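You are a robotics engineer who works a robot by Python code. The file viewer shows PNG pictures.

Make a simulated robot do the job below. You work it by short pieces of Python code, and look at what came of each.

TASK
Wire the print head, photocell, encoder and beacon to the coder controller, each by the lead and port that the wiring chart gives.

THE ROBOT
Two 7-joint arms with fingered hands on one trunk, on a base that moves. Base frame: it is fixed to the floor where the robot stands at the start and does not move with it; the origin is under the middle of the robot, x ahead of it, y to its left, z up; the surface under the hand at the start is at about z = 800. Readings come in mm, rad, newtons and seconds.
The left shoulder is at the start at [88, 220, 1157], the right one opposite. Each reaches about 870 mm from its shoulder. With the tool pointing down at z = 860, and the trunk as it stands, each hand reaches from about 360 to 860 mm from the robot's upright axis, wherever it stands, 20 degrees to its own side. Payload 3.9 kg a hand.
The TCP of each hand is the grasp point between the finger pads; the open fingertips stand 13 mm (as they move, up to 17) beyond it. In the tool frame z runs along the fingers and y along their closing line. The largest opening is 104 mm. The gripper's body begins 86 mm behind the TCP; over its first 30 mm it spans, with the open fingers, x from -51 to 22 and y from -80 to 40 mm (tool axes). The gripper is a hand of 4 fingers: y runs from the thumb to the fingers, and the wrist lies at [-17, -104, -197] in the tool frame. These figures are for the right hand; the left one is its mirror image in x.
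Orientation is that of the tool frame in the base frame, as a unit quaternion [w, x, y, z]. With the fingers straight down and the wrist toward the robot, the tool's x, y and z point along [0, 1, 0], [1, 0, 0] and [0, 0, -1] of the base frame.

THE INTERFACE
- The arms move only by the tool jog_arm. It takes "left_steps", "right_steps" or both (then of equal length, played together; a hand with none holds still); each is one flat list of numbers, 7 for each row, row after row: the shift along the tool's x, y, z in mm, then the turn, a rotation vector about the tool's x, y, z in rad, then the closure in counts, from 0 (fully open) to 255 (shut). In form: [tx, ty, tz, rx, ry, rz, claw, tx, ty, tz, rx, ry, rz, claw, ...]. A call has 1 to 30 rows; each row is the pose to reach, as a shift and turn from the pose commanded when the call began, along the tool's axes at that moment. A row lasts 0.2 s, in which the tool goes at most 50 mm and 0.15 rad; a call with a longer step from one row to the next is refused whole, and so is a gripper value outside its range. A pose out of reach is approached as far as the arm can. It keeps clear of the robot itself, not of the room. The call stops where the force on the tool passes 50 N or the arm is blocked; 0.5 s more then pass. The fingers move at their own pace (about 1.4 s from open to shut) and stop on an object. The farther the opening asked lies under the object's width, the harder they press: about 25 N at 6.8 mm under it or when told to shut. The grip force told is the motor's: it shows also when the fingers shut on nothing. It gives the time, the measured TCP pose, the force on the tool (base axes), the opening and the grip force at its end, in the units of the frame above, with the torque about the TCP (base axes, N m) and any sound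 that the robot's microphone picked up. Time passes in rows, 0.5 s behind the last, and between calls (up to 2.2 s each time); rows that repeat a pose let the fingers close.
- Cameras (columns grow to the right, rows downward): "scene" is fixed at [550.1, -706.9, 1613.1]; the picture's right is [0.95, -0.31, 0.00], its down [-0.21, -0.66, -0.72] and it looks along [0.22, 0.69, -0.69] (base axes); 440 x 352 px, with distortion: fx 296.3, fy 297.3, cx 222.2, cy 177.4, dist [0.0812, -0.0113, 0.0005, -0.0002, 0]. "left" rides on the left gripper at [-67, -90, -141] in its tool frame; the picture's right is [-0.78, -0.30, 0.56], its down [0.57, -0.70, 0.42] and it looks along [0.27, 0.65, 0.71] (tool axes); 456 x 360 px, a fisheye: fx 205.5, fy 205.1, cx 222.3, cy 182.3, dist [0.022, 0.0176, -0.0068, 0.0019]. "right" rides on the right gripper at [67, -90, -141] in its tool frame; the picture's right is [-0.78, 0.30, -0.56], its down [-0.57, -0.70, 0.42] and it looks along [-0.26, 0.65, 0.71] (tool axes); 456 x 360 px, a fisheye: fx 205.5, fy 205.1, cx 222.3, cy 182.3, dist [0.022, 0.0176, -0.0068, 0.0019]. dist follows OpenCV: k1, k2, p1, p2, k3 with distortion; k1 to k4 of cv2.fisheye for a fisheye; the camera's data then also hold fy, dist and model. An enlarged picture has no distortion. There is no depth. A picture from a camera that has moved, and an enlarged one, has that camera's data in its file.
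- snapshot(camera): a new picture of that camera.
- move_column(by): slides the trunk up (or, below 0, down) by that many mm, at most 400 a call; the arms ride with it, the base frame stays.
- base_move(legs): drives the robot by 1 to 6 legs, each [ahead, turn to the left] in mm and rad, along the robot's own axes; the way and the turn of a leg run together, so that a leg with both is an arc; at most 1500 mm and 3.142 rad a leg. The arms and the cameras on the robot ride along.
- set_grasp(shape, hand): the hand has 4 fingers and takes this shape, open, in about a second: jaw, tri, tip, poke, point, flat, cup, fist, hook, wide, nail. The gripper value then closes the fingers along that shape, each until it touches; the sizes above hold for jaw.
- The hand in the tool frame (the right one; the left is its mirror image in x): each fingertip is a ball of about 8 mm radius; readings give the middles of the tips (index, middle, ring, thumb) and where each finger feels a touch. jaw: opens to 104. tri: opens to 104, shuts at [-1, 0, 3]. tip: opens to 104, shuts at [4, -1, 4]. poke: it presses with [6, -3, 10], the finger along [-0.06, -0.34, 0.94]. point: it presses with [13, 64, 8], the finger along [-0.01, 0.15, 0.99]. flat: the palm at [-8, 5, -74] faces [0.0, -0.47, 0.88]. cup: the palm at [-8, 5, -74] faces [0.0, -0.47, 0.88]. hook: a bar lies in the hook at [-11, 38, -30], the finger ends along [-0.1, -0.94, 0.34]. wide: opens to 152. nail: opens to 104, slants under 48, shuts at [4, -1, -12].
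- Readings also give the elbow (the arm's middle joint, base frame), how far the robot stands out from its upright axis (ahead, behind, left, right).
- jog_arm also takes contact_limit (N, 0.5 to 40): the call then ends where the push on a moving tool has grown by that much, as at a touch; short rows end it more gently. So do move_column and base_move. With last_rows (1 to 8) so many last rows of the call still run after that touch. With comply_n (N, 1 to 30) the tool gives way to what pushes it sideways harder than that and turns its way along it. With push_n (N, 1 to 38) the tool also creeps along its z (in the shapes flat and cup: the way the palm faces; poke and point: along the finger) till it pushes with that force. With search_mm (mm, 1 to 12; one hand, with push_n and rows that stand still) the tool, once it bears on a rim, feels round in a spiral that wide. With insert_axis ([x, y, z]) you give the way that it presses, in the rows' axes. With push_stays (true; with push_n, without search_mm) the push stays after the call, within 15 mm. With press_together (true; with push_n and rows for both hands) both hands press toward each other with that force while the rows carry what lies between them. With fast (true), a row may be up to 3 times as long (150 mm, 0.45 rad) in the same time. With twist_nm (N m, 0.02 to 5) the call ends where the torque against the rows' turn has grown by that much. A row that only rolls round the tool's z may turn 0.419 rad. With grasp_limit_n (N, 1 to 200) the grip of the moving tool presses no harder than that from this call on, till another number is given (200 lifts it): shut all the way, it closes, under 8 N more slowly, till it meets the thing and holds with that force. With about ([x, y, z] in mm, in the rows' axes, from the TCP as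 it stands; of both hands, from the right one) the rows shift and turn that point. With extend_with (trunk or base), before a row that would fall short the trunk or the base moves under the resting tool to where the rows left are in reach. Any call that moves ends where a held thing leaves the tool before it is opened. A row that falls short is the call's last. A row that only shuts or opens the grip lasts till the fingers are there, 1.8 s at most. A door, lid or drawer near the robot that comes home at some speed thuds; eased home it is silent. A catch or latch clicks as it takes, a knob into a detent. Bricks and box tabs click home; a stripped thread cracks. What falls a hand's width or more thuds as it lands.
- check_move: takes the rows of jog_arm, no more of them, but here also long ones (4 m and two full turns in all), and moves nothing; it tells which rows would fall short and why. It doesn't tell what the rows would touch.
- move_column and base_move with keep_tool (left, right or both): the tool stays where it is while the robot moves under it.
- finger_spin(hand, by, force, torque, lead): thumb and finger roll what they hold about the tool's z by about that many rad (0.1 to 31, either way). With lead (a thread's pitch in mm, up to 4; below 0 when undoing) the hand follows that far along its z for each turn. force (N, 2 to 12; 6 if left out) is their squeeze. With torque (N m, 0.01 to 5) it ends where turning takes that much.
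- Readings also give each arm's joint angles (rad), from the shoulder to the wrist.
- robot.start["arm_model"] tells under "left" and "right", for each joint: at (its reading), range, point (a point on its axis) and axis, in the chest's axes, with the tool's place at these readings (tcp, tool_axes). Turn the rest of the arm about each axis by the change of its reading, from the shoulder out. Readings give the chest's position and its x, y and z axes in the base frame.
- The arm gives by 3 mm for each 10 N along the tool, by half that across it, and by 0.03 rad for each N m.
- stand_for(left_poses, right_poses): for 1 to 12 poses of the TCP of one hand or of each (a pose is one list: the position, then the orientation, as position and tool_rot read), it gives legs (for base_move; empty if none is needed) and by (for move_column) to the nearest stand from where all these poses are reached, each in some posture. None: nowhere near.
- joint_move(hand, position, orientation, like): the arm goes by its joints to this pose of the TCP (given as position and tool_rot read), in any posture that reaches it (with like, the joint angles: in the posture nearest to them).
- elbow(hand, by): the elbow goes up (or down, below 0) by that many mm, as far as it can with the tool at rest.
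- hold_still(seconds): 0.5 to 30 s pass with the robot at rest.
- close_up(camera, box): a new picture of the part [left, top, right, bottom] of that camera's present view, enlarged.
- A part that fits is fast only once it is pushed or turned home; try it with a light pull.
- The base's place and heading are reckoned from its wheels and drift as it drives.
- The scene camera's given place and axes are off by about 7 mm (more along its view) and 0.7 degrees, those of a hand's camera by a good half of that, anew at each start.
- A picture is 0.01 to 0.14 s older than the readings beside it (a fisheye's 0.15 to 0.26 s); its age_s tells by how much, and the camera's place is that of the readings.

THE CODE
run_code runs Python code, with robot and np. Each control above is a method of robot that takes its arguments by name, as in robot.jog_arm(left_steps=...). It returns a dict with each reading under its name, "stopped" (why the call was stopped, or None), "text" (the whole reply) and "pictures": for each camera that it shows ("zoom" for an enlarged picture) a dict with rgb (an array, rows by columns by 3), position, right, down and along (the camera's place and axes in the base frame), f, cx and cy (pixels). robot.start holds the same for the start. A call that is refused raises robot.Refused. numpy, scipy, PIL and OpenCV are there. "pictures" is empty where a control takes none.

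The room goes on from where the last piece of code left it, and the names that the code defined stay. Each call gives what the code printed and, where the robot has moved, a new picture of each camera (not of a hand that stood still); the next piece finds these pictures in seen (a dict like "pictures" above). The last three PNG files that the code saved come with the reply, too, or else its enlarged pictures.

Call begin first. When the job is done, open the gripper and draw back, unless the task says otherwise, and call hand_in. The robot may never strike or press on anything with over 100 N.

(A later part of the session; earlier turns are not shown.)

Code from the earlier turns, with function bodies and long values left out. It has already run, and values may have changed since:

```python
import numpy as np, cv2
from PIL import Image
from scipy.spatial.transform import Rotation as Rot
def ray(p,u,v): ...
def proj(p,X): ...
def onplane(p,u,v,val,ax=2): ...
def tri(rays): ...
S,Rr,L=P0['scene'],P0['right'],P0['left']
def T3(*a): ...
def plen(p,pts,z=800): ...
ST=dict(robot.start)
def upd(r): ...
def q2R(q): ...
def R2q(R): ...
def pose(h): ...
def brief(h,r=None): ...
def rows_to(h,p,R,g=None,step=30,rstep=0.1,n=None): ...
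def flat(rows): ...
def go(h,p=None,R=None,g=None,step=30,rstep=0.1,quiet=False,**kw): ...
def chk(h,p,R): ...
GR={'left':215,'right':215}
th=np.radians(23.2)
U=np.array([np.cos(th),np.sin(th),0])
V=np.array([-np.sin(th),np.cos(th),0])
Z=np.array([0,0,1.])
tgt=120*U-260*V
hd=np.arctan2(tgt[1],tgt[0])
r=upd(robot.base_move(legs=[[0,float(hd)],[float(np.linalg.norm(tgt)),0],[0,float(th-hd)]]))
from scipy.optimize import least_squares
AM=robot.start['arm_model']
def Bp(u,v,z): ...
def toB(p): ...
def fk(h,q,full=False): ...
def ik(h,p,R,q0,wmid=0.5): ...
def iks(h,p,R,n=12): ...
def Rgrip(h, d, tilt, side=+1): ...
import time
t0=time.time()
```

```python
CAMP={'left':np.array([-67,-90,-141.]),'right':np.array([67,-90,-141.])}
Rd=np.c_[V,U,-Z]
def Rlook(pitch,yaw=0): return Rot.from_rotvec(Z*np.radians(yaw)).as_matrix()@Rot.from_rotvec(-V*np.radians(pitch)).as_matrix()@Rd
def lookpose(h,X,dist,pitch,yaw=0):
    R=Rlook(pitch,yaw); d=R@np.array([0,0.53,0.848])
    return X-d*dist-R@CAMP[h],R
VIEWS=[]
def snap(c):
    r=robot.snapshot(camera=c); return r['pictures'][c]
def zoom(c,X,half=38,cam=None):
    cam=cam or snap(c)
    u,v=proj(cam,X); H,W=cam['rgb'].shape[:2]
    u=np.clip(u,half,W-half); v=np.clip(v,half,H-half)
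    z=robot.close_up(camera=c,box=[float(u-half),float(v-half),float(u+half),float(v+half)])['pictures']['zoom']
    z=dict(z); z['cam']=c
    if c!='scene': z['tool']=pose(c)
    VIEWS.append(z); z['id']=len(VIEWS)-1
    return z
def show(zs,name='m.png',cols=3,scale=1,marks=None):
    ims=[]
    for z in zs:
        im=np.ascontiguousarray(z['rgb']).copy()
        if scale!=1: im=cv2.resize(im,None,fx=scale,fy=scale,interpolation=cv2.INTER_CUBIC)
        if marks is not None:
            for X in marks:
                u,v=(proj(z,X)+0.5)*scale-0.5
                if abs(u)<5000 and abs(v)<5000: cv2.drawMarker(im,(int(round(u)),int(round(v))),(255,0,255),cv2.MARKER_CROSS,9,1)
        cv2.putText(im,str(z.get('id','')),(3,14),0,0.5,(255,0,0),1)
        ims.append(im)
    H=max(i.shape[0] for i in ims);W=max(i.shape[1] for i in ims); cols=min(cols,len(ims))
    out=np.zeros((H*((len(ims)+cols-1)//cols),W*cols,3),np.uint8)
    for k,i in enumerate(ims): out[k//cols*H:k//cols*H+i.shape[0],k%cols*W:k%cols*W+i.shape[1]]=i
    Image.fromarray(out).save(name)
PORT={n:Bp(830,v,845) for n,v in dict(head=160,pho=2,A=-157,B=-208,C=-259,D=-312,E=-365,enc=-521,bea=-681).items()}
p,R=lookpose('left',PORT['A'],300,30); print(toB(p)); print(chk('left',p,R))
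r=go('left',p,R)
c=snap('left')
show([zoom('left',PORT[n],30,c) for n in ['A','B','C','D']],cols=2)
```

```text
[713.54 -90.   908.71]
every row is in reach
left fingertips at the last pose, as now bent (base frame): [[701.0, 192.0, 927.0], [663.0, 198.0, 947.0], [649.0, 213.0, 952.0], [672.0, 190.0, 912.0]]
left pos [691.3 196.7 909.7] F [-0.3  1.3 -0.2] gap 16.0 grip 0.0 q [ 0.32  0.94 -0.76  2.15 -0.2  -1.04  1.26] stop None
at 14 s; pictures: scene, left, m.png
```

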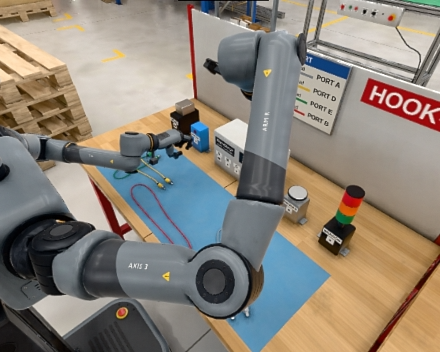

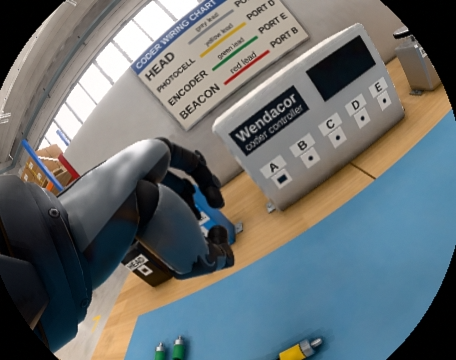

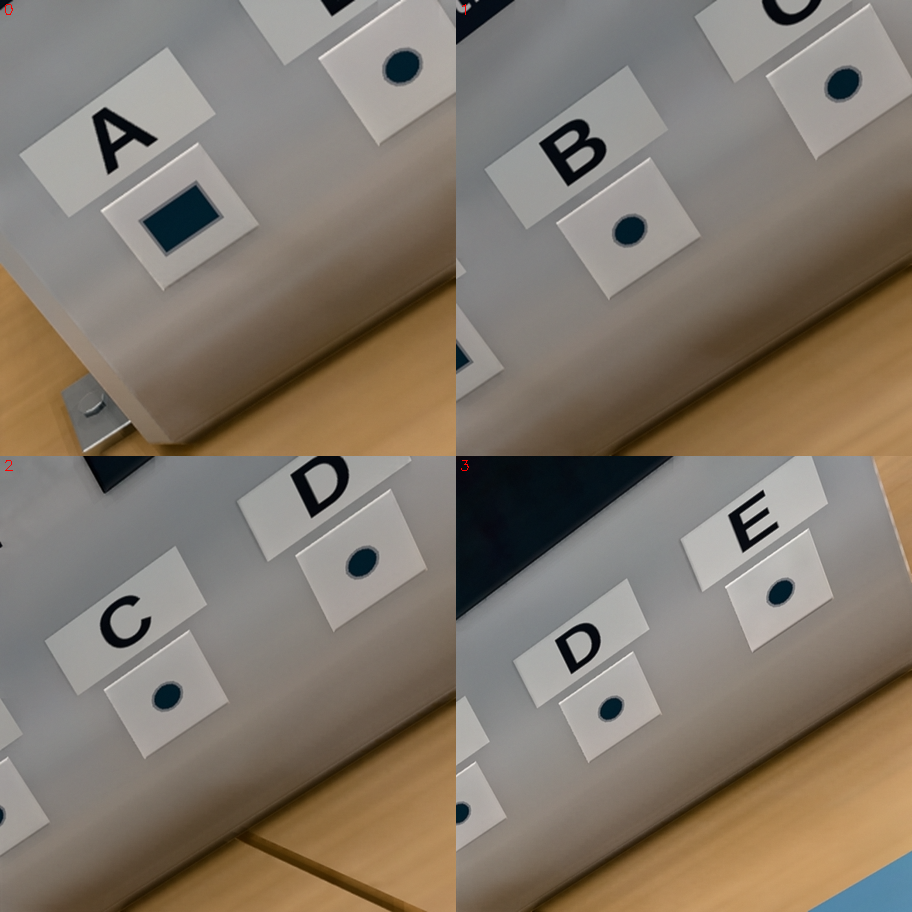

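```python
from scipy import ndimage as ndi
def blob(z,uv,maxd=70):
    g=z['rgb'].astype(float)[...,0]  # holes are dark in red
    g=ndi.gaussian_filter(g,0.7)
    u,v=uv; best=None
    for thr in [60]:
        lab,n=ndi.label(g<thr)
        for i,sl in enumerate(ndi.find_objects(lab)):
            m=lab==i+1; a=m.sum()
            if a<60 or a>9000: continue
            cy,cx=ndi.center_of_mass(m)
            if np.hypot(cx-u,cy-v)>maxd: continue
            cnt=cv2.findContours(m.astype(np.uint8),cv2.RETR_EXTERNAL,cv2.CHAIN_APPROX_NONE)[0][0]
            sol=cv2.contourArea(cnt)/max(1,cv2.contourArea(cv2.convexHull(cnt)))
            if sol<0.92: continue
            ring=ndi.binary_dilation(m,iterations=9)&~ndi.binary_dilation(m,iterations=6)
            if np.percentile(g[ring],20)<90: continue
            d=np.hypot(cx-u,cy-v)
            if best is None or d<best[0]: best=(d,cx,cy,a)
    return None if best is None else best[1:]
OBS=[]
def obs_ports(h,names,half=38):
    c=snap(h); zs=[]
    for n in names:
        u,v=proj(c,PORT[n])
        if not(10<u<446 and 10<v<350): print(n,'out');continue
        z=zoom(h,PORT[n],half,c); b=blob(z,proj(z,PORT[n]))
        print(n,z['id'],None if b is None else np.array(b),proj(z,PORT[n]))
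        if b: OBS.append((n,z['id'],b[0],b[1]))
        zs.append(z)
    return zs
zs=obs_ports('left',['head','A','B','C','D','E'])
p,R=lookpose('left',Bp(830,60,845),330,15,-10); print(toB(p)); print(chk('left',p,R))
r=go('left',p,R)
zs=obs_ports('left',['pho','A','B','C','D','E'])
p,R=lookpose('left',Bp(830,160,845),290,30,0); print(toB(p)); print(chk('left',p,R))
r=go('left',p,R)
zs+=obs_ports('left',['head','pho','A'])
show(zs,cols=3)
```

```text
head 4 [257.51 182.99 375.  ] [259.79 193.01]
A 5 [ 184.97  220.98 1572.  ] [211.74 228.83]
B 6 [174.38 233.03 382.  ] [200.99 240.32]
C 7 [165.57 246.73 301.  ] [190.21 252.74]
D 8 [152.11 259.99 210.  ] [179.07 261.15]
E 9 [139.7  271.96 135.  ] [167.11 269.4 ]
[725.48 146.46 957.14]
every row is in reach
left fingertips at the last pose, as now bent (base frame): [[621.0, 415.0, 971.0], [590.0, 428.0, 999.0], [581.0, 446.0, 1006.0], [589.0, 417.0, 964.0]]
left pos [608.5 420.3 958.6] F [ 0.3 -0.3 -0.1] gap 16.0 grip 0.0 q [ 0.34  1.73 -0.57  1.98  1.16 -0.43  0.58] stop None
pho 10 [186.74 237.55 222.  ] [200.68 242.43]
A 11 [155.64 272.74 306.  ] [173.83 268.33]
B 12 None [187.83 377.89]
C 13 None [217.01 361.27]
D 14 None [253.19 339.78]
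E 15 None [296.29 313.23]
[722.37 227.   904.01]
every row is in reach
left fingertips at the last pose, as now bent (base frame): [[584.0, 489.0, 919.0], [545.0, 494.0, 939.0], [532.0, 509.0, 944.0], [554.0, 486.0, 904.0]]
left pos [573.4 495.  900.3] F [-0.6  1.2  0.4] gap 16.0 grip 0.0 q [-0.16  1.33 -0.18  1.78  0.36 -0.22  0.97] stop None
head 16 [ 187.14  224.26 1678.  ] [210.62 230.19]
pho 17 [155.9  261.99 215.  ] [175.99 263.53]
A 18 [328.31 324.61 317.  ] [355.8  316.14]
at 17 s; pictures: scene, left, m.png
```

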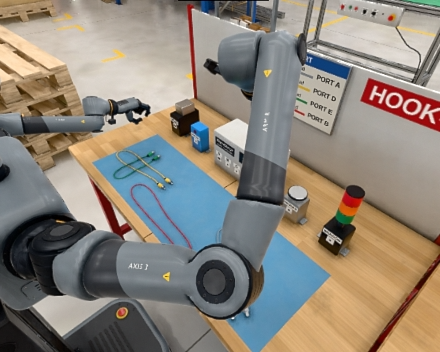

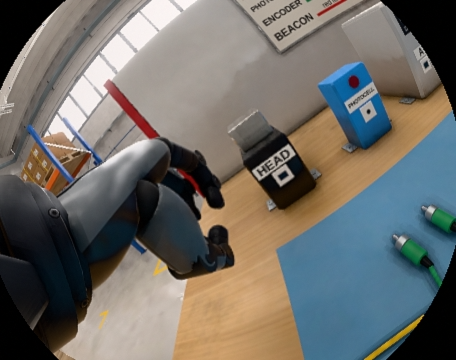

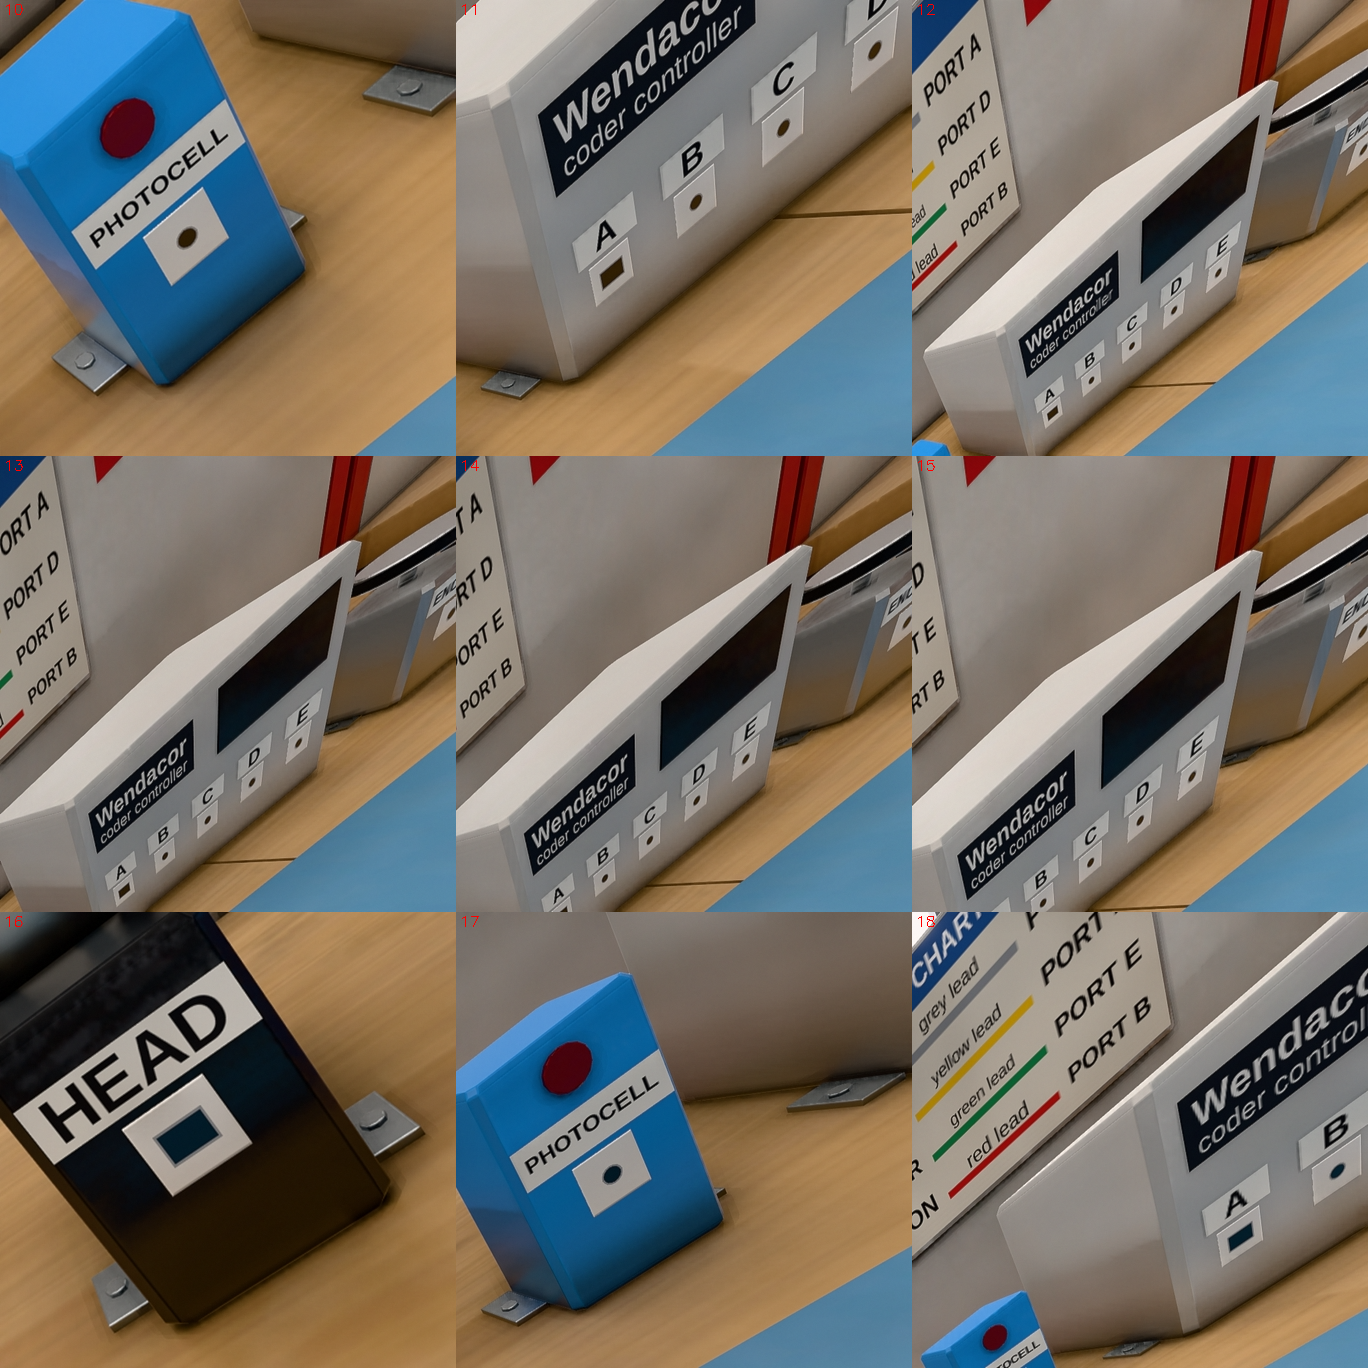

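```python
def settle(t=0.6): return upd(robot.hold_still(seconds=t))
OBS=[]
settle(); brief('left')
zs=obs_ports('left',['head','pho','A'])
p,R=lookpose('left',Bp(620,0,800),300,-15,0); print(toB(p)); print(chk('left',p,R))
r=go('left',p,R); settle(); brief('left')
zs=obs_ports('left',['pho','A','B'])
c=snap('left')
zs=[zoom('left',Bp(605,-92,802),38,c),zoom('left',Bp(645,88,802),38,c),zoom('left',Bp(570,70,802),60,c)]
show(zs,cols=3)
```

```text
left pos [573.7 495.  900.5] F [-0.9  0.3  0.2] gap 16.0 grip 0.1 q [-0.16  1.33 -0.18  1.78  0.36 -0.22  0.97] stop None
head 19 [ 187.83  224.37 1671.  ] [210.79 230.67]
pho 20 [156.8  260.73 213.  ] [176.26 263.5 ]
A 21 [329.4  323.73 319.  ] [355.39 317.09]
[582.7   67.   927.39]
every row is in reach
left fingertips at the last pose, as now bent (base frame): [[529.0, 289.0, 936.0], [512.0, 304.0, 974.0], [504.0, 321.0, 982.0], [497.0, 285.0, 945.0]]
left pos [508.8 289.9 929.4] F [ 0.3 -0.6  0.3] gap 16.0 grip 0.0 q [-0.47  2.07  0.28  2.29  1.48 -0.83  0.89] stop None
left pos [508.8 290.3 929.4] F [ 0.2 -0.2  0.8] gap 16.0 grip 0.0 q [-0.47  2.07  0.28  2.29  1.48 -0.82  0.88] stop None
pho 22 [226.47 253.53 211.  ] [234.39 254.24]
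A 23 [183.51 250.53 494.  ] [199.37 245.35]
B 24 [189.75 184.64 131.  ] [205.09 180.39]
at 21 s; pictures: scene, left, m.png
```

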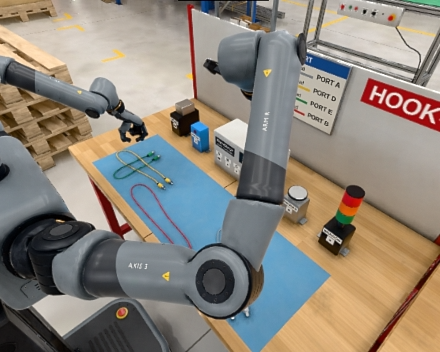

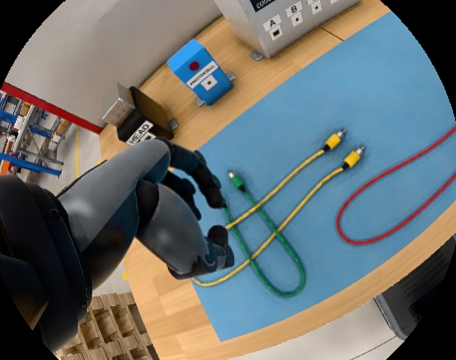

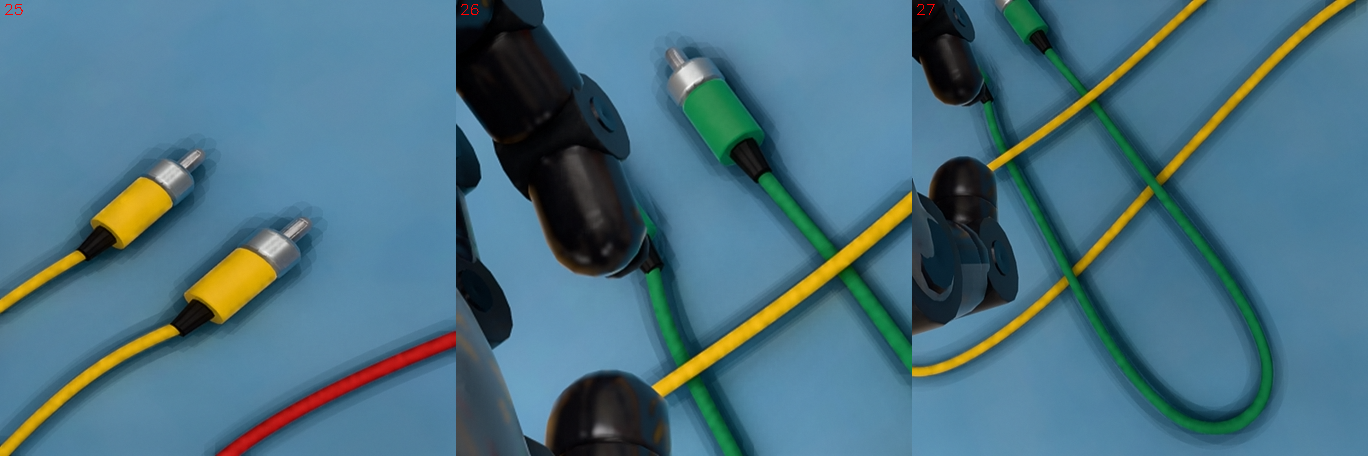

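```python
z=VIEWS[25]
for uv in [(303,222),(285,235),(262,256),(200,305),(178,325),(186,293),(219,322),(244,247),(277,279),(200,153),(84,252)]:
    print(uv,toB(onplane(z,*uv,802)))
z=VIEWS[27]
for uv in [(305,428),(355,350),(160,278),(245,188),(95,155),(178,98)]:
    print(uv,toB(onplane(z,*uv,798)))
# views with the hand yawed
def lookR(h,X,dist,R,dirt=(0,0.53,0.848)):
    d=R@(np.array(dirt)/np.linalg.norm(dirt)); return X-d*dist-R@CAMP[h]
for h,p,R in [('left',Bp(680,-20,930),Rgrip('left',U,40)),('left',Bp(700,-140,930),Rgrip('left',U,30,-1))]:
    print(chk(h,p,R)); iks(h,p,R,6)
```

```text
(303, 222) [ 593.12 -118.34  802.  ]
(285, 235) [ 592.71 -112.5   802.  ]
(262, 256) [ 591.07 -104.06  802.  ]
(200, 305) [588.49 -82.3  802.  ]
(178, 325) [586.87 -73.86 802.  ]
(186, 293) [593.92 -81.87 802.  ]
(219, 322) [581.1  -82.74 802.  ]
(244, 247) [ 596.31 -102.49  802.  ]
(277, 279) [ 582.9  -102.28  802.  ]
(200, 153) [ 629.42 -113.64  802.  ]
(84, 252) [623.56 -68.52 802.  ]
(305, 428) [479.71  81.3  798.  ]
(355, 350) [495.09  49.29 798.  ]
(160, 278) [550.63 105.63 798.  ]
(245, 188) [564.69  52.71 798.  ]
(95, 155) [612.25 106.37 798.  ]
(178, 98) [613.23  57.36 798.  ]
left hand would fall short: row 5, 6 (row 5: joint 1, 7 at its end (1 is at the shoulder); short by 6.0 mm and 0.087 rad; another posture of the arm reaches the last pose; with extend_with the robot looks for a place from which the rows are in reach)
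left fingertips at the last pose, as now bent (base frame): [[626.0, 263.0, 944.0], [600.0, 231.0, 957.0], [583.0, 220.0, 951.0], [632.0, 230.0, 939.0]]
   [ 0.17 -0.03 -0.33  1.99 -0.83 -1.7   1.87] margin 0.31 elbow [269.76 -59.59 868.54]
   [ 0.7   1.01 -1.02  2.22  0.26 -1.98  2.87] margin 0.03 elbow [ 364.19  175.07 1039.65]
   [ 0.13 -0.08 -0.07  2.26  2.37  1.68 -1.63] margin 0.25 elbow [260.23 -65.62 866.76]
   [ 1.68  1.19 -2.03  2.31  0.76 -1.62 -2.87] margin 0.13 elbow [ 412.03  153.94 1241.  ]
left hand would fall short: row 6 (row 6: joint 1, 2 at its end (1 is at the shoulder); short by 8.0 mm and 0.052 rad; another posture of the arm reaches the last pose; with extend_with the robot looks for a place from which the rows are in reach)
left fingertips at the last pose, as now bent (base frame): [[692.0, 128.0, 935.0], [685.0, 145.0, 974.0], [695.0, 153.0, 991.0], [686.0, 160.0, 940.0]]
   [ 0.64  1.   -0.54  1.73 -1.64  1.    1.93] margin 0.78 elbow [ 358.7   179.24 1040.27]
   [ 1.11  1.3  -1.24  1.77 -1.21  0.61  1.85] margin 0.75 elbow [ 372.14  199.53 1158.78]
   [ 0.64  1.07 -0.64  2.11  1.29 -0.96 -0.79] margin 0.40 elbow [ 351.19  190.17 1052.76]
at 21 s; pictures: scene
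```

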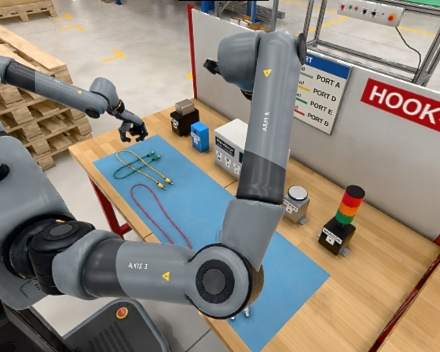

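```python
r=go('left',Bp(600,60,1000),Rd)
r=upd(robot.move_column(by=60)); print(r['chest position']); brief('left')
p,R=Bp(700,40,950),Rgrip('left',U,35); print(chk('left',p,R))
p,R=Bp(700,-100,930),Rgrip('left',U,30,-1); print(chk('left',p,R))
```

```text
left pos [528.4 291.6 999.8] F [-0.3 -0.3 -0.5] gap 16.0 grip 0.1 q [-0.37  1.68  0.4   2.41  1.19 -1.06  0.9 ] stop None
[218.6, -192.0, 1204.8]
left pos [ 527.4  291.  1057.1] F [-0.5  0.7 -1. ] gap 16.0 grip 0.0 q [-0.41  1.69  0.43  2.41  1.2  -1.05  0.9 ] stop None
every row is in reach
left fingertips at the last pose, as now bent (base frame): [[623.0, 327.0, 967.0], [598.0, 295.0, 983.0], [580.0, 285.0, 978.0], [628.0, 294.0, 962.0]]
every row is in reach
left fingertips at the last pose, as now bent (base frame): [[676.0, 165.0, 937.0], [669.0, 182.0, 977.0], [679.0, 190.0, 993.0], [671.0, 197.0, 943.0]]
at 23 s; pictures: scene, right, left
```

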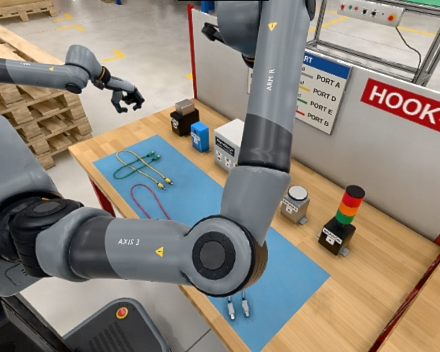

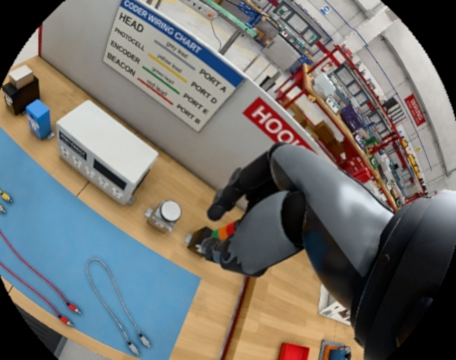

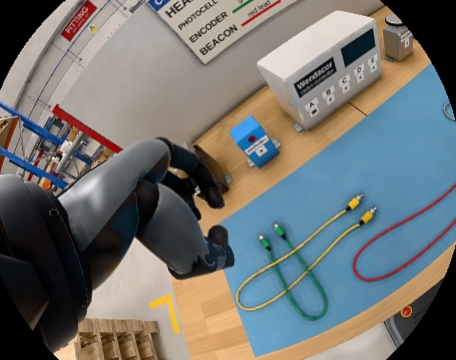

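```python
r=go('left',Bp(700,40,930),Rgrip('left',U,35)); settle(); brief('left')
zs=obs_ports('left',['head','pho','A','B'])
r=go('left',Bp(740,100,880),Rgrip('left',U,45)); settle(); brief('left')
zs+=obs_ports('left',['head','pho','A'])
show(zs,cols=4,scale=0.75)
```

```text
left pos [629.3 313.3 930.5] F [ 1.4 -0.1  1.1] gap 16.0 grip 0.0 q [ 0.18  0.26 -0.32  1.9  -0.52 -1.68  2.  ] stop None
left pos [629.2 313.3 930.7] F [ 0.1  0.5 -1.5] gap 16.0 grip 0.1 q [ 0.18  0.26 -0.32  1.9  -0.52 -1.68  2.  ] stop None
head 28 [258.13 205.89 402.  ] [213.58 232.78]
pho 29 [195.91 192.02 209.  ] [191.68 197.58]
A out
B out
left pos [639.7 382.8 881.4] F [-1.1  0.2 -0.1] gap 16.0 grip 0.0 q [ 0.12  0.33 -0.25  1.71 -0.52 -1.3   2.21] stop None
left pos [639.7 382.5 881.5] F [ 0.7 -0.7  0.5] gap 16.0 grip 0.1 q [ 0.12  0.33 -0.25  1.71 -0.52 -1.3   2.21] stop None
head 30 [218.43 224.82 997.  ] [215.8  226.25]
pho 31 [185.27 176.45 362.  ] [180.68 178.52]
A out
at 31 s; pictures: scene, left, m.png
```

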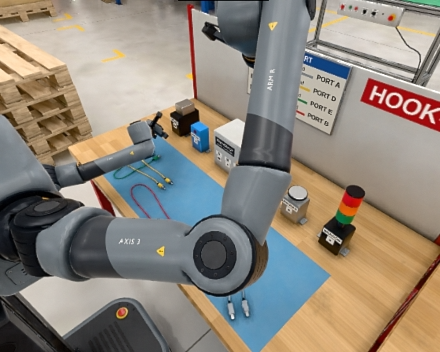

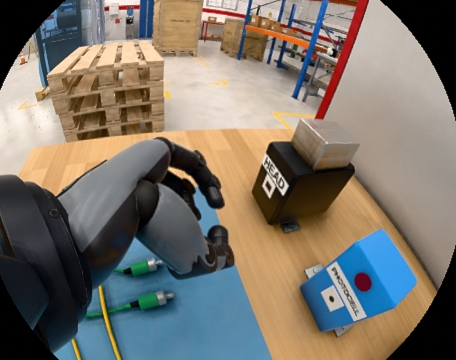

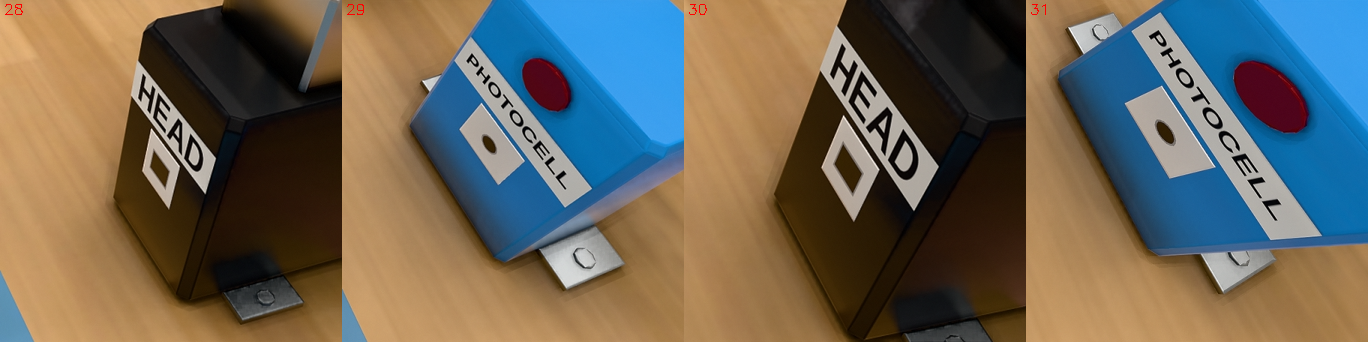

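```python
OBS=[o for o in OBS if o[1]!=28]
print(ST['left_elbow'],toB(ST['left_elbow']))
r=go('left',Bp(690,20,960),Rgrip('left',U,30))
r=go('left',Bp(680,-150,930),Rgrip('left',U,35)); settle(); brief('left');print(toB(ST['left_elbow']))
zs=obs_ports('left',['pho','A','B','C','D'])
r=go('left',Bp(680,-150,980),Rlook(10))
p,R=lookpose('left',Bp(830,-260,845),310,25,-5); print(chk('left',p,R))
r=go('left',p,R); settle(); brief('left');print(toB(ST['left_elbow']))
zs+=obs_ports('left',['A','B','C','D','E','enc'])
show(zs,cols=4,scale=0.75)
```

```text
[216.5, 144.6, 938.1] [255.96  47.62 938.1 ]
left pos [626.6 289.8 959.6] F [0.4 0.5 0.3] gap 16.0 grip 0.0 q [ 0.26  0.22 -0.33  1.93 -0.51 -1.86  1.91] stop None
left pos [684.9 130.1 929.5] F [ 0.2  1.3 -0.1] gap 16.1 grip 0.1 q [ 0.32 -0.   -0.67  1.71 -0.71 -1.92  2.24] stop None
left pos [684.8 130.3 929.5] F [-0.6  0.  -1.5] gap 16.1 grip 0.0 q [ 0.32 -0.   -0.67  1.71 -0.71 -1.92  2.24] stop None
[306.76 -62.82 937.9 ]
pho 32 [218.7  234.52 102.  ] [210.77 239.29]
A 33 [198.97 187.3  761.  ] [195.19 203.83]
B 34 [188.91 177.39 205.  ] [184.46 192.67]
C 35 [175.95 164.78 190.  ] [170.66 177.44]
D 36 [207.8  127.01 326.  ] [165.98 137.18]
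left pos [684.1 130.  980.1] F [0.1 0.9 0.3] gap 16.1 grip 0.1 q [ 0.42  0.56 -0.64  2.18  0.11 -1.54  0.88] stop None
every row is in reach
left fingertips at the last pose, as now bent (base frame): [[743.0, 110.0, 942.0], [706.0, 119.0, 965.0], [695.0, 135.0, 971.0], [712.0, 109.0, 929.0]]
left pos [732.4 115.2 925.1] F [-0.7  0.3  0.3] gap 16.1 grip 0.0 q [ 0.32  0.53 -0.77  1.98 -0.25 -1.09  1.01] stop None
left pos [732.3 115.5 925. ] F [0.5 0.5 0.6] gap 16.1 grip 0.1 q [ 0.32  0.53 -0.77  1.98 -0.25 -1.09  1.01] stop None
[305.88  84.65 968.2 ]
A 37 [ 203.04  200.91 1283.  ] [223.22 216.15]
B 38 [192.79 204.75 412.  ] [215.29 220.37]
C 39 [187.63 213.64 414.  ] [211.54 228.93]
D 40 [171.34 231.35 339.  ] [200.6  240.35]
E 41 [157.96 249.79 256.  ] [190.56 253.23]
enc 42 None [226.55 373.37]
at 40 s; pictures: scene, left, m.png
```

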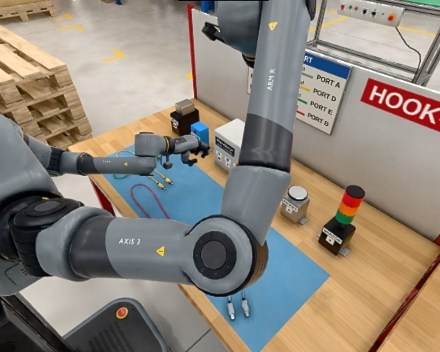

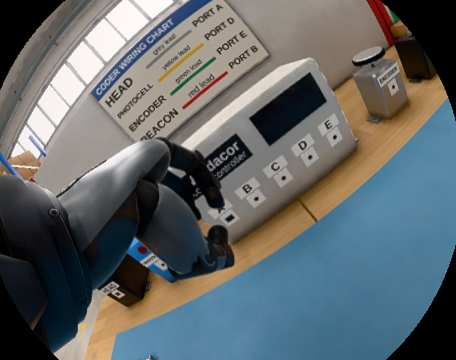

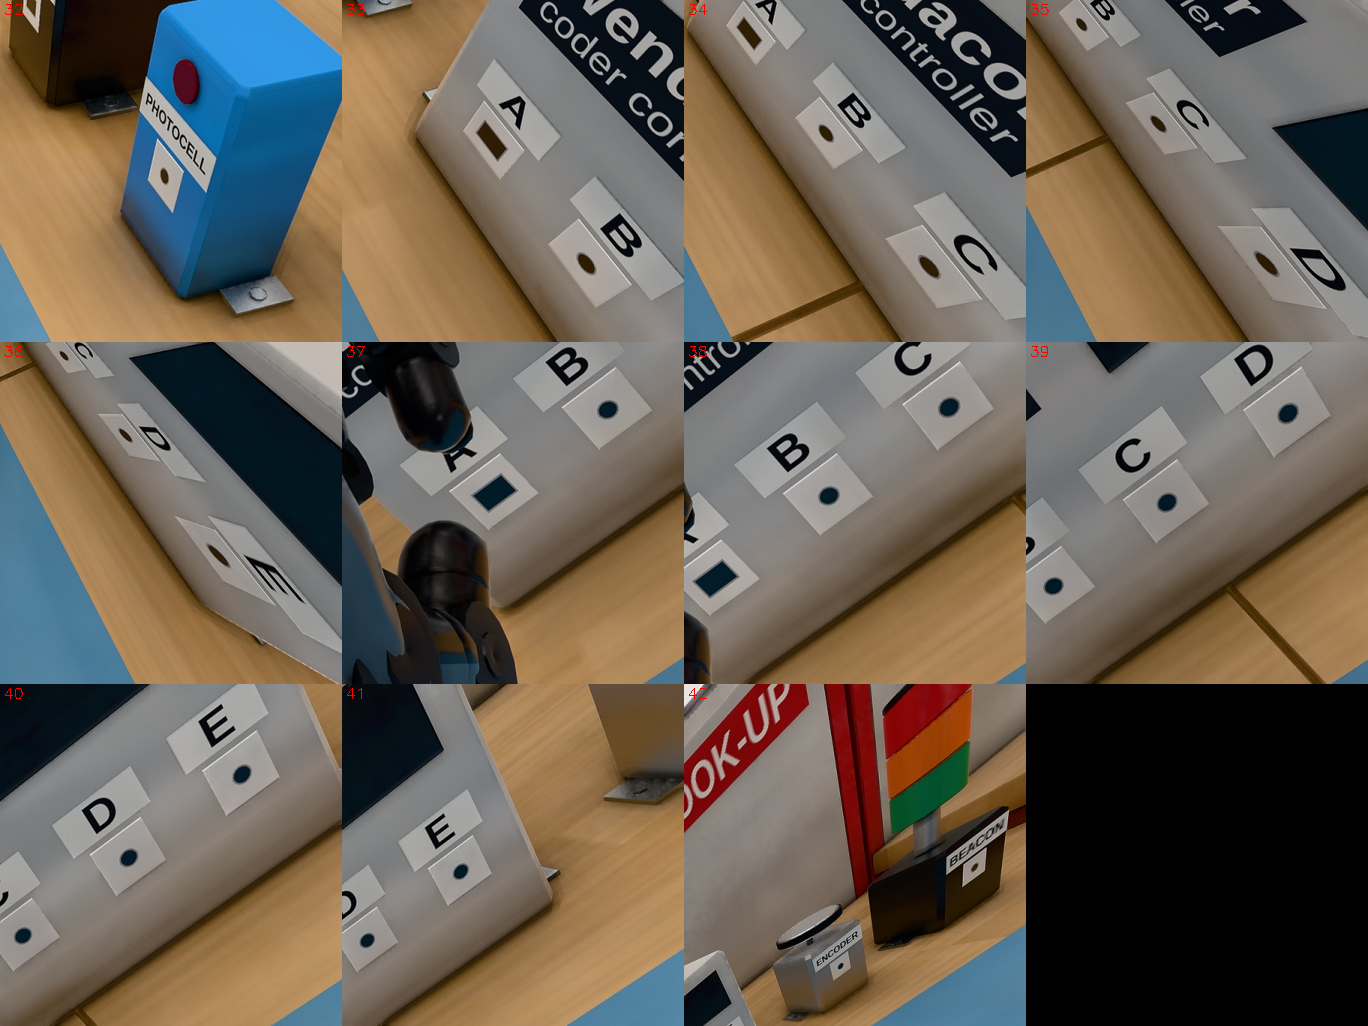

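```python
OBS=[o for o in OBS if o[1]!=36]
OBS.append(('D',36,125/.75,(435-342)/.75))
r=go('left',Bp(620,100,1020),Rd)
p,R=lookpose('right',Bp(830,-340,845),310,25,5); print(toB(p),chk('right',p,R))
```

```text
left pos [ 529.5  335.2 1020.8] F [-0.6  0.3  0.4] gap 16.1 grip 0.0 q [-0.03  1.07  0.15  2.31  0.9  -1.43  0.55] stop None
[ 717.44 -417.1   924.06] every row is in reach
right fingertips at the last pose, as now bent (base frame): [[833.0, -86.0, 927.0], [808.0, -121.0, 965.0], [812.0, -141.0, 971.0], [811.0, -107.0, 915.0]]
at 43 s; pictures: scene, left
```

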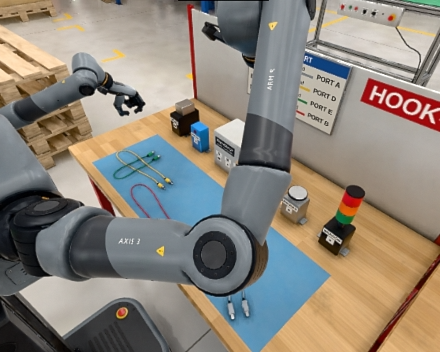

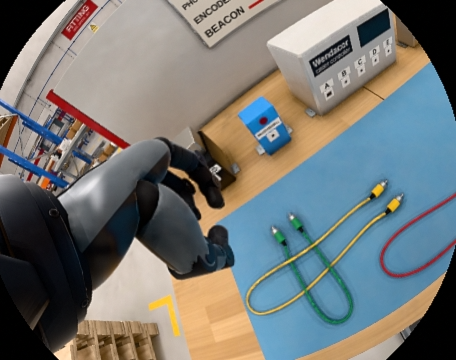

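```python
r=go('right',p,R); settle(); brief('right');print(toB(ST['right_elbow']))
zs=obs_ports('right',['A','B','C','D','E'])
p,R=lookpose('right',Bp(830,-610,845),330,25,0); print(toB(p),chk('right',p,R))
r=go('right',p,R); settle(); brief('right');print(toB(ST['right_elbow']))
zs+=obs_ports('right',['D','E','enc'])
p,R=lookpose('right',Bp(830,-681,845),300,30,0); print(toB(p),chk('right',p,R))
r=go('right',p,R); settle(); brief('right');print(toB(ST['right_elbow']))
zs+=obs_ports('right',['enc','bea'])
show(zs,cols=4,scale=0.75)
```

```text
right pos [ 824.3 -101.7  925.2] F [ 0.2 -1.2  0.1] gap 15.1 grip 0.0 q [ 0.56  1.16 -0.73  2.08 -2.86  0.94 -1.98] stop None
right pos [ 824.2 -101.6  925.2] F [-0.4  0.  -0.6] gap 15.1 grip 0.1 q [ 0.56  1.16 -0.73  2.08 -2.86  0.94 -1.98] stop None
[ 340.95 -727.33 1115.  ]
A 43 [279.67 262.94 532.  ] [280.16 264.9 ]
B 44 [272.86 257.75 213.  ] [270.03 257.46]
C 45 [266.9  251.43 292.  ] [260.6  248.98]
D 46 [254.81 235.91 366.  ] [250.5  235.36]
E 47 [243.52 222.44 409.  ] [242.29 224.45]
[ 694.38 -677.    934.95] every row is in reach
right fingertips at the last pose, as now bent (base frame): [[914.0, -335.0, 937.0], [886.0, -367.0, 974.0], [888.0, -387.0, 980.0], [890.0, -353.0, 924.0]]
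right pos [ 903.8 -348.3  933.8] F [ 0.2 -0.6 -0.1] gap 15.1 grip 0.2 q [ 0.19  1.81 -0.58  1.94 -2.82  0.29 -1.64] stop None
right pos [ 903.8 -347.9  933.7] F [-0.2 -0.4 -0.2] gap 15.1 grip 0.1 q [ 0.19  1.81 -0.58  1.94 -2.82  0.29 -1.64] stop None
[ 242.06 -766.65 1265.6 ]
D 48 None [185.72 360.62]
E 49 None [235.92 381.92]
enc 50 [257.89 240.89 274.  ] [260.84 248.5 ]
[ 713.54 -748.    908.71] every row is in reach
right fingertips at the last pose, as now bent (base frame): [[960.0, -393.0, 913.0], [929.0, -427.0, 947.0], [931.0, -447.0, 952.0], [937.0, -412.0, 898.0]]
right pos [ 949.1 -406.9  910. ] F [ 0.3 -0.5 -0.1] gap 15.1 grip 0.0 q [-0.04  1.62 -0.34  1.66 -2.88  0.09 -1.78] stop None
right pos [ 949.1 -406.6  910. ] F [-0.3 -1.  -0.3] gap 15.1 grip 0.2 q [-0.04  1.62 -0.34  1.67 -2.88  0.09 -1.78] stop None
[ 227.84 -776.22 1209.4 ]
enc 51 [281.76 255.65 208.  ] [278.64 262.44]
bea 52 [245.42 216.07 453.  ] [244.6  229.33]
at 51 s; pictures: scene, right, m.png
```

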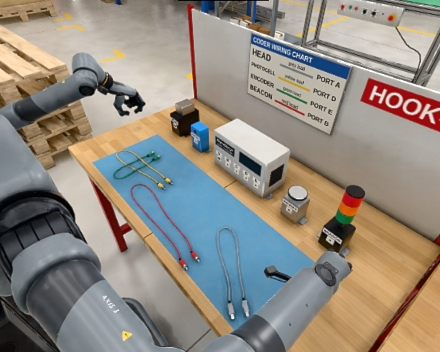

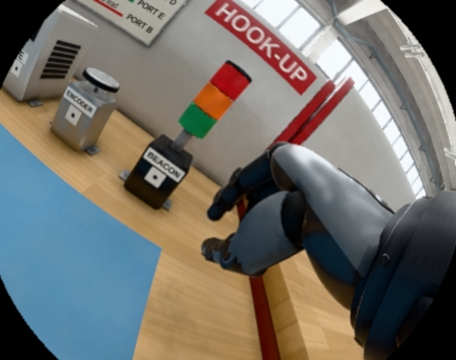

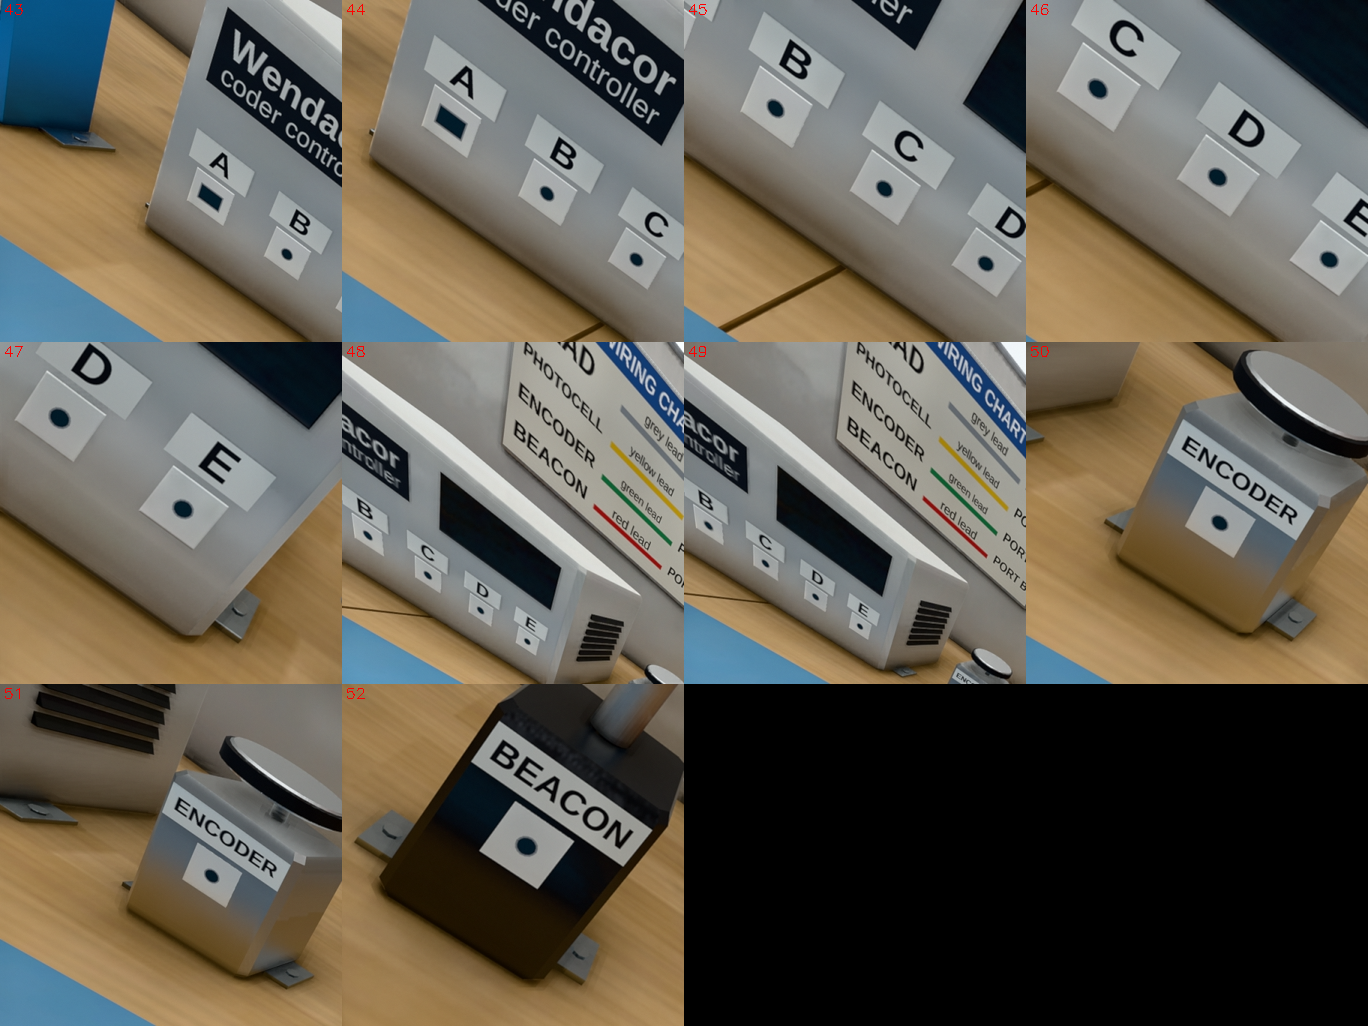

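```python
r=go('right',Bp(660,-680,1000),Rd)
p,R=Bp(700,-580,930),Rgrip('right',U,35); print(chk('right',p,R))
```

```text
right pos [ 929.6 -395.7  933.8] F [-0.3  0.3 -0.5] gap 15.1 grip 0.1 q [ 0.76  1.85 -1.25  1.71 -2.3   0.05 -2.14] stop None
every row is in reach
right fingertips at the last pose, as now bent (base frame): [[885.0, -268.0, 931.0], [837.0, -268.0, 961.0], [817.0, -273.0, 957.0], [866.0, -241.0, 927.0]]
at 52 s; pictures: scene, right
```

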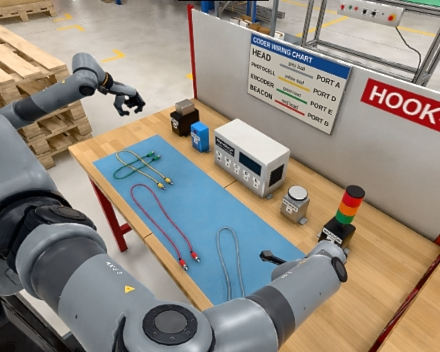

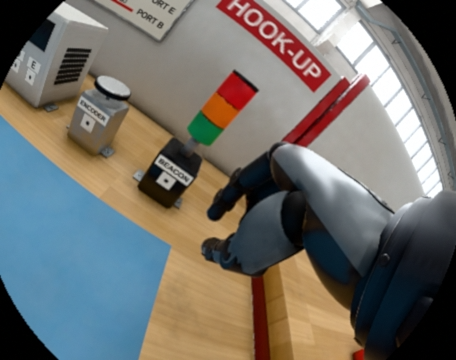

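```python
print(r['text'][-600:])
def extra(r):
    return [l for l in r['text'].split('\n') if not l.startswith(('time_s','left_','right_','trunk travel','robot x','stands out','chest ','left joints allow','right joints allow'))]
def go(h,p=None,R=None,g=None,step=30,rstep=0.1,quiet=False,**kw):
    p0,R0=pose(h)
    p=p0 if p is None else np.array(p,float); R=R0 if R is None else R
    if g is not None: GR[h]=g
    while True:
        rows=rows_to(h,p,R,None,step,rstep)
        r=upd(robot.jog_arm(**{h+'_steps':flat(rows[:30])},**kw))
        if r['stopped'] or len(rows)<=30 or 'short' in r['text']: break
    p1,R1=pose(h); e=np.linalg.norm(p1-p); er=Rot.from_matrix(R1.T@R).magnitude()
    if not quiet or r['stopped'] or e>4 or er>0.03:
        print(h,'B',toB(p1),'err %.1f %.3f'%(e,er),'F',toB(r[h+'_contact_force']),'gap',r[h+'_finger_gap'],'grip',r[h+'_grip_force'],'q',np.array(r[h+'_joint angles']),'elb',toB(r[h+'_elbow']).round(),r['stopped'] or '',extra(r) or '')
    r['ok']=e<5 and er<0.04
    return r
r=go('right',p,R)
if r['ok']:
    settle(); zs=obs_ports('right',['E','enc','bea'])
    p,R=Bp(735,-640,880),Rgrip('right',U,45); print(chk('right',p,R))
    r=go('right',p,R); settle(); zs+=obs_ports('right',['enc','bea'])
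    show(zs,cols=4,scale=0.75)
```

```text
[-0.3, -16.9, 3.5]]
right_joint angles: [0.764, 1.848, -1.25, 1.714, -2.3, 0.049, -2.142]
right_elbow: [528.9, -604.9, 1277.6]
right hand out of reach, approached as far as the arm can: row 2 (row 2: the arm can't take that pose from this posture; short by 8.0 mm and 0.035 rad)
right joints allow a turn about the tool's z of: [0.0, 0.0]
trunk travel left (down, up): [-660.0, 280.0]
robot x, y, heading: [216.7, -191.0, 0.425]
stands out: [594.0, 237.0, 559.0, 585.0]
chest position: [220.3, -190.1, 1206.9]
chest axes: [[0.9117, 0.4109, -0.0004], [-0.4109, 0.9117, -0.0004], [0.0002, 0.0005, 1.0]]
right B [ 698.88 -580.13  928.3 ] err 2.0 0.006 F [-0.32 -0.74  0.  ] gap 15.1 grip 0.0 q [ 0.58  1.19 -0.67  1.98 -2.72  1.7  -0.62] elb [ 344. -730. 1128.]  
E out
enc 53 [220.62 209.38 242.  ] [269.29 191.38]
bea 54 [197.33 235.18 160.  ] [242.55 229.75]
every row is in reach
right fingertips at the last pose, as now bent (base frame): [[941.0, -308.0, 884.0], [889.0, -310.0, 906.0], [870.0, -315.0, 898.0], [923.0, -282.0, 879.0]]
right B [ 735.12 -638.75  881.2 ] err 1.7 0.002 F [ 0.64  0.49 -0.1 ] gap 15.1 grip 0.1 q [ 0.55  1.24 -0.81  1.83 -2.87  1.39 -0.43] elb [ 329. -737. 1134.]  
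enc 55 [233.18 187.11 333.  ] [282.36 169.22]
bea 56 [186.11 229.13 353.  ] [243.95 219.58]
at 59 s; pictures: scene, right, m.png
```

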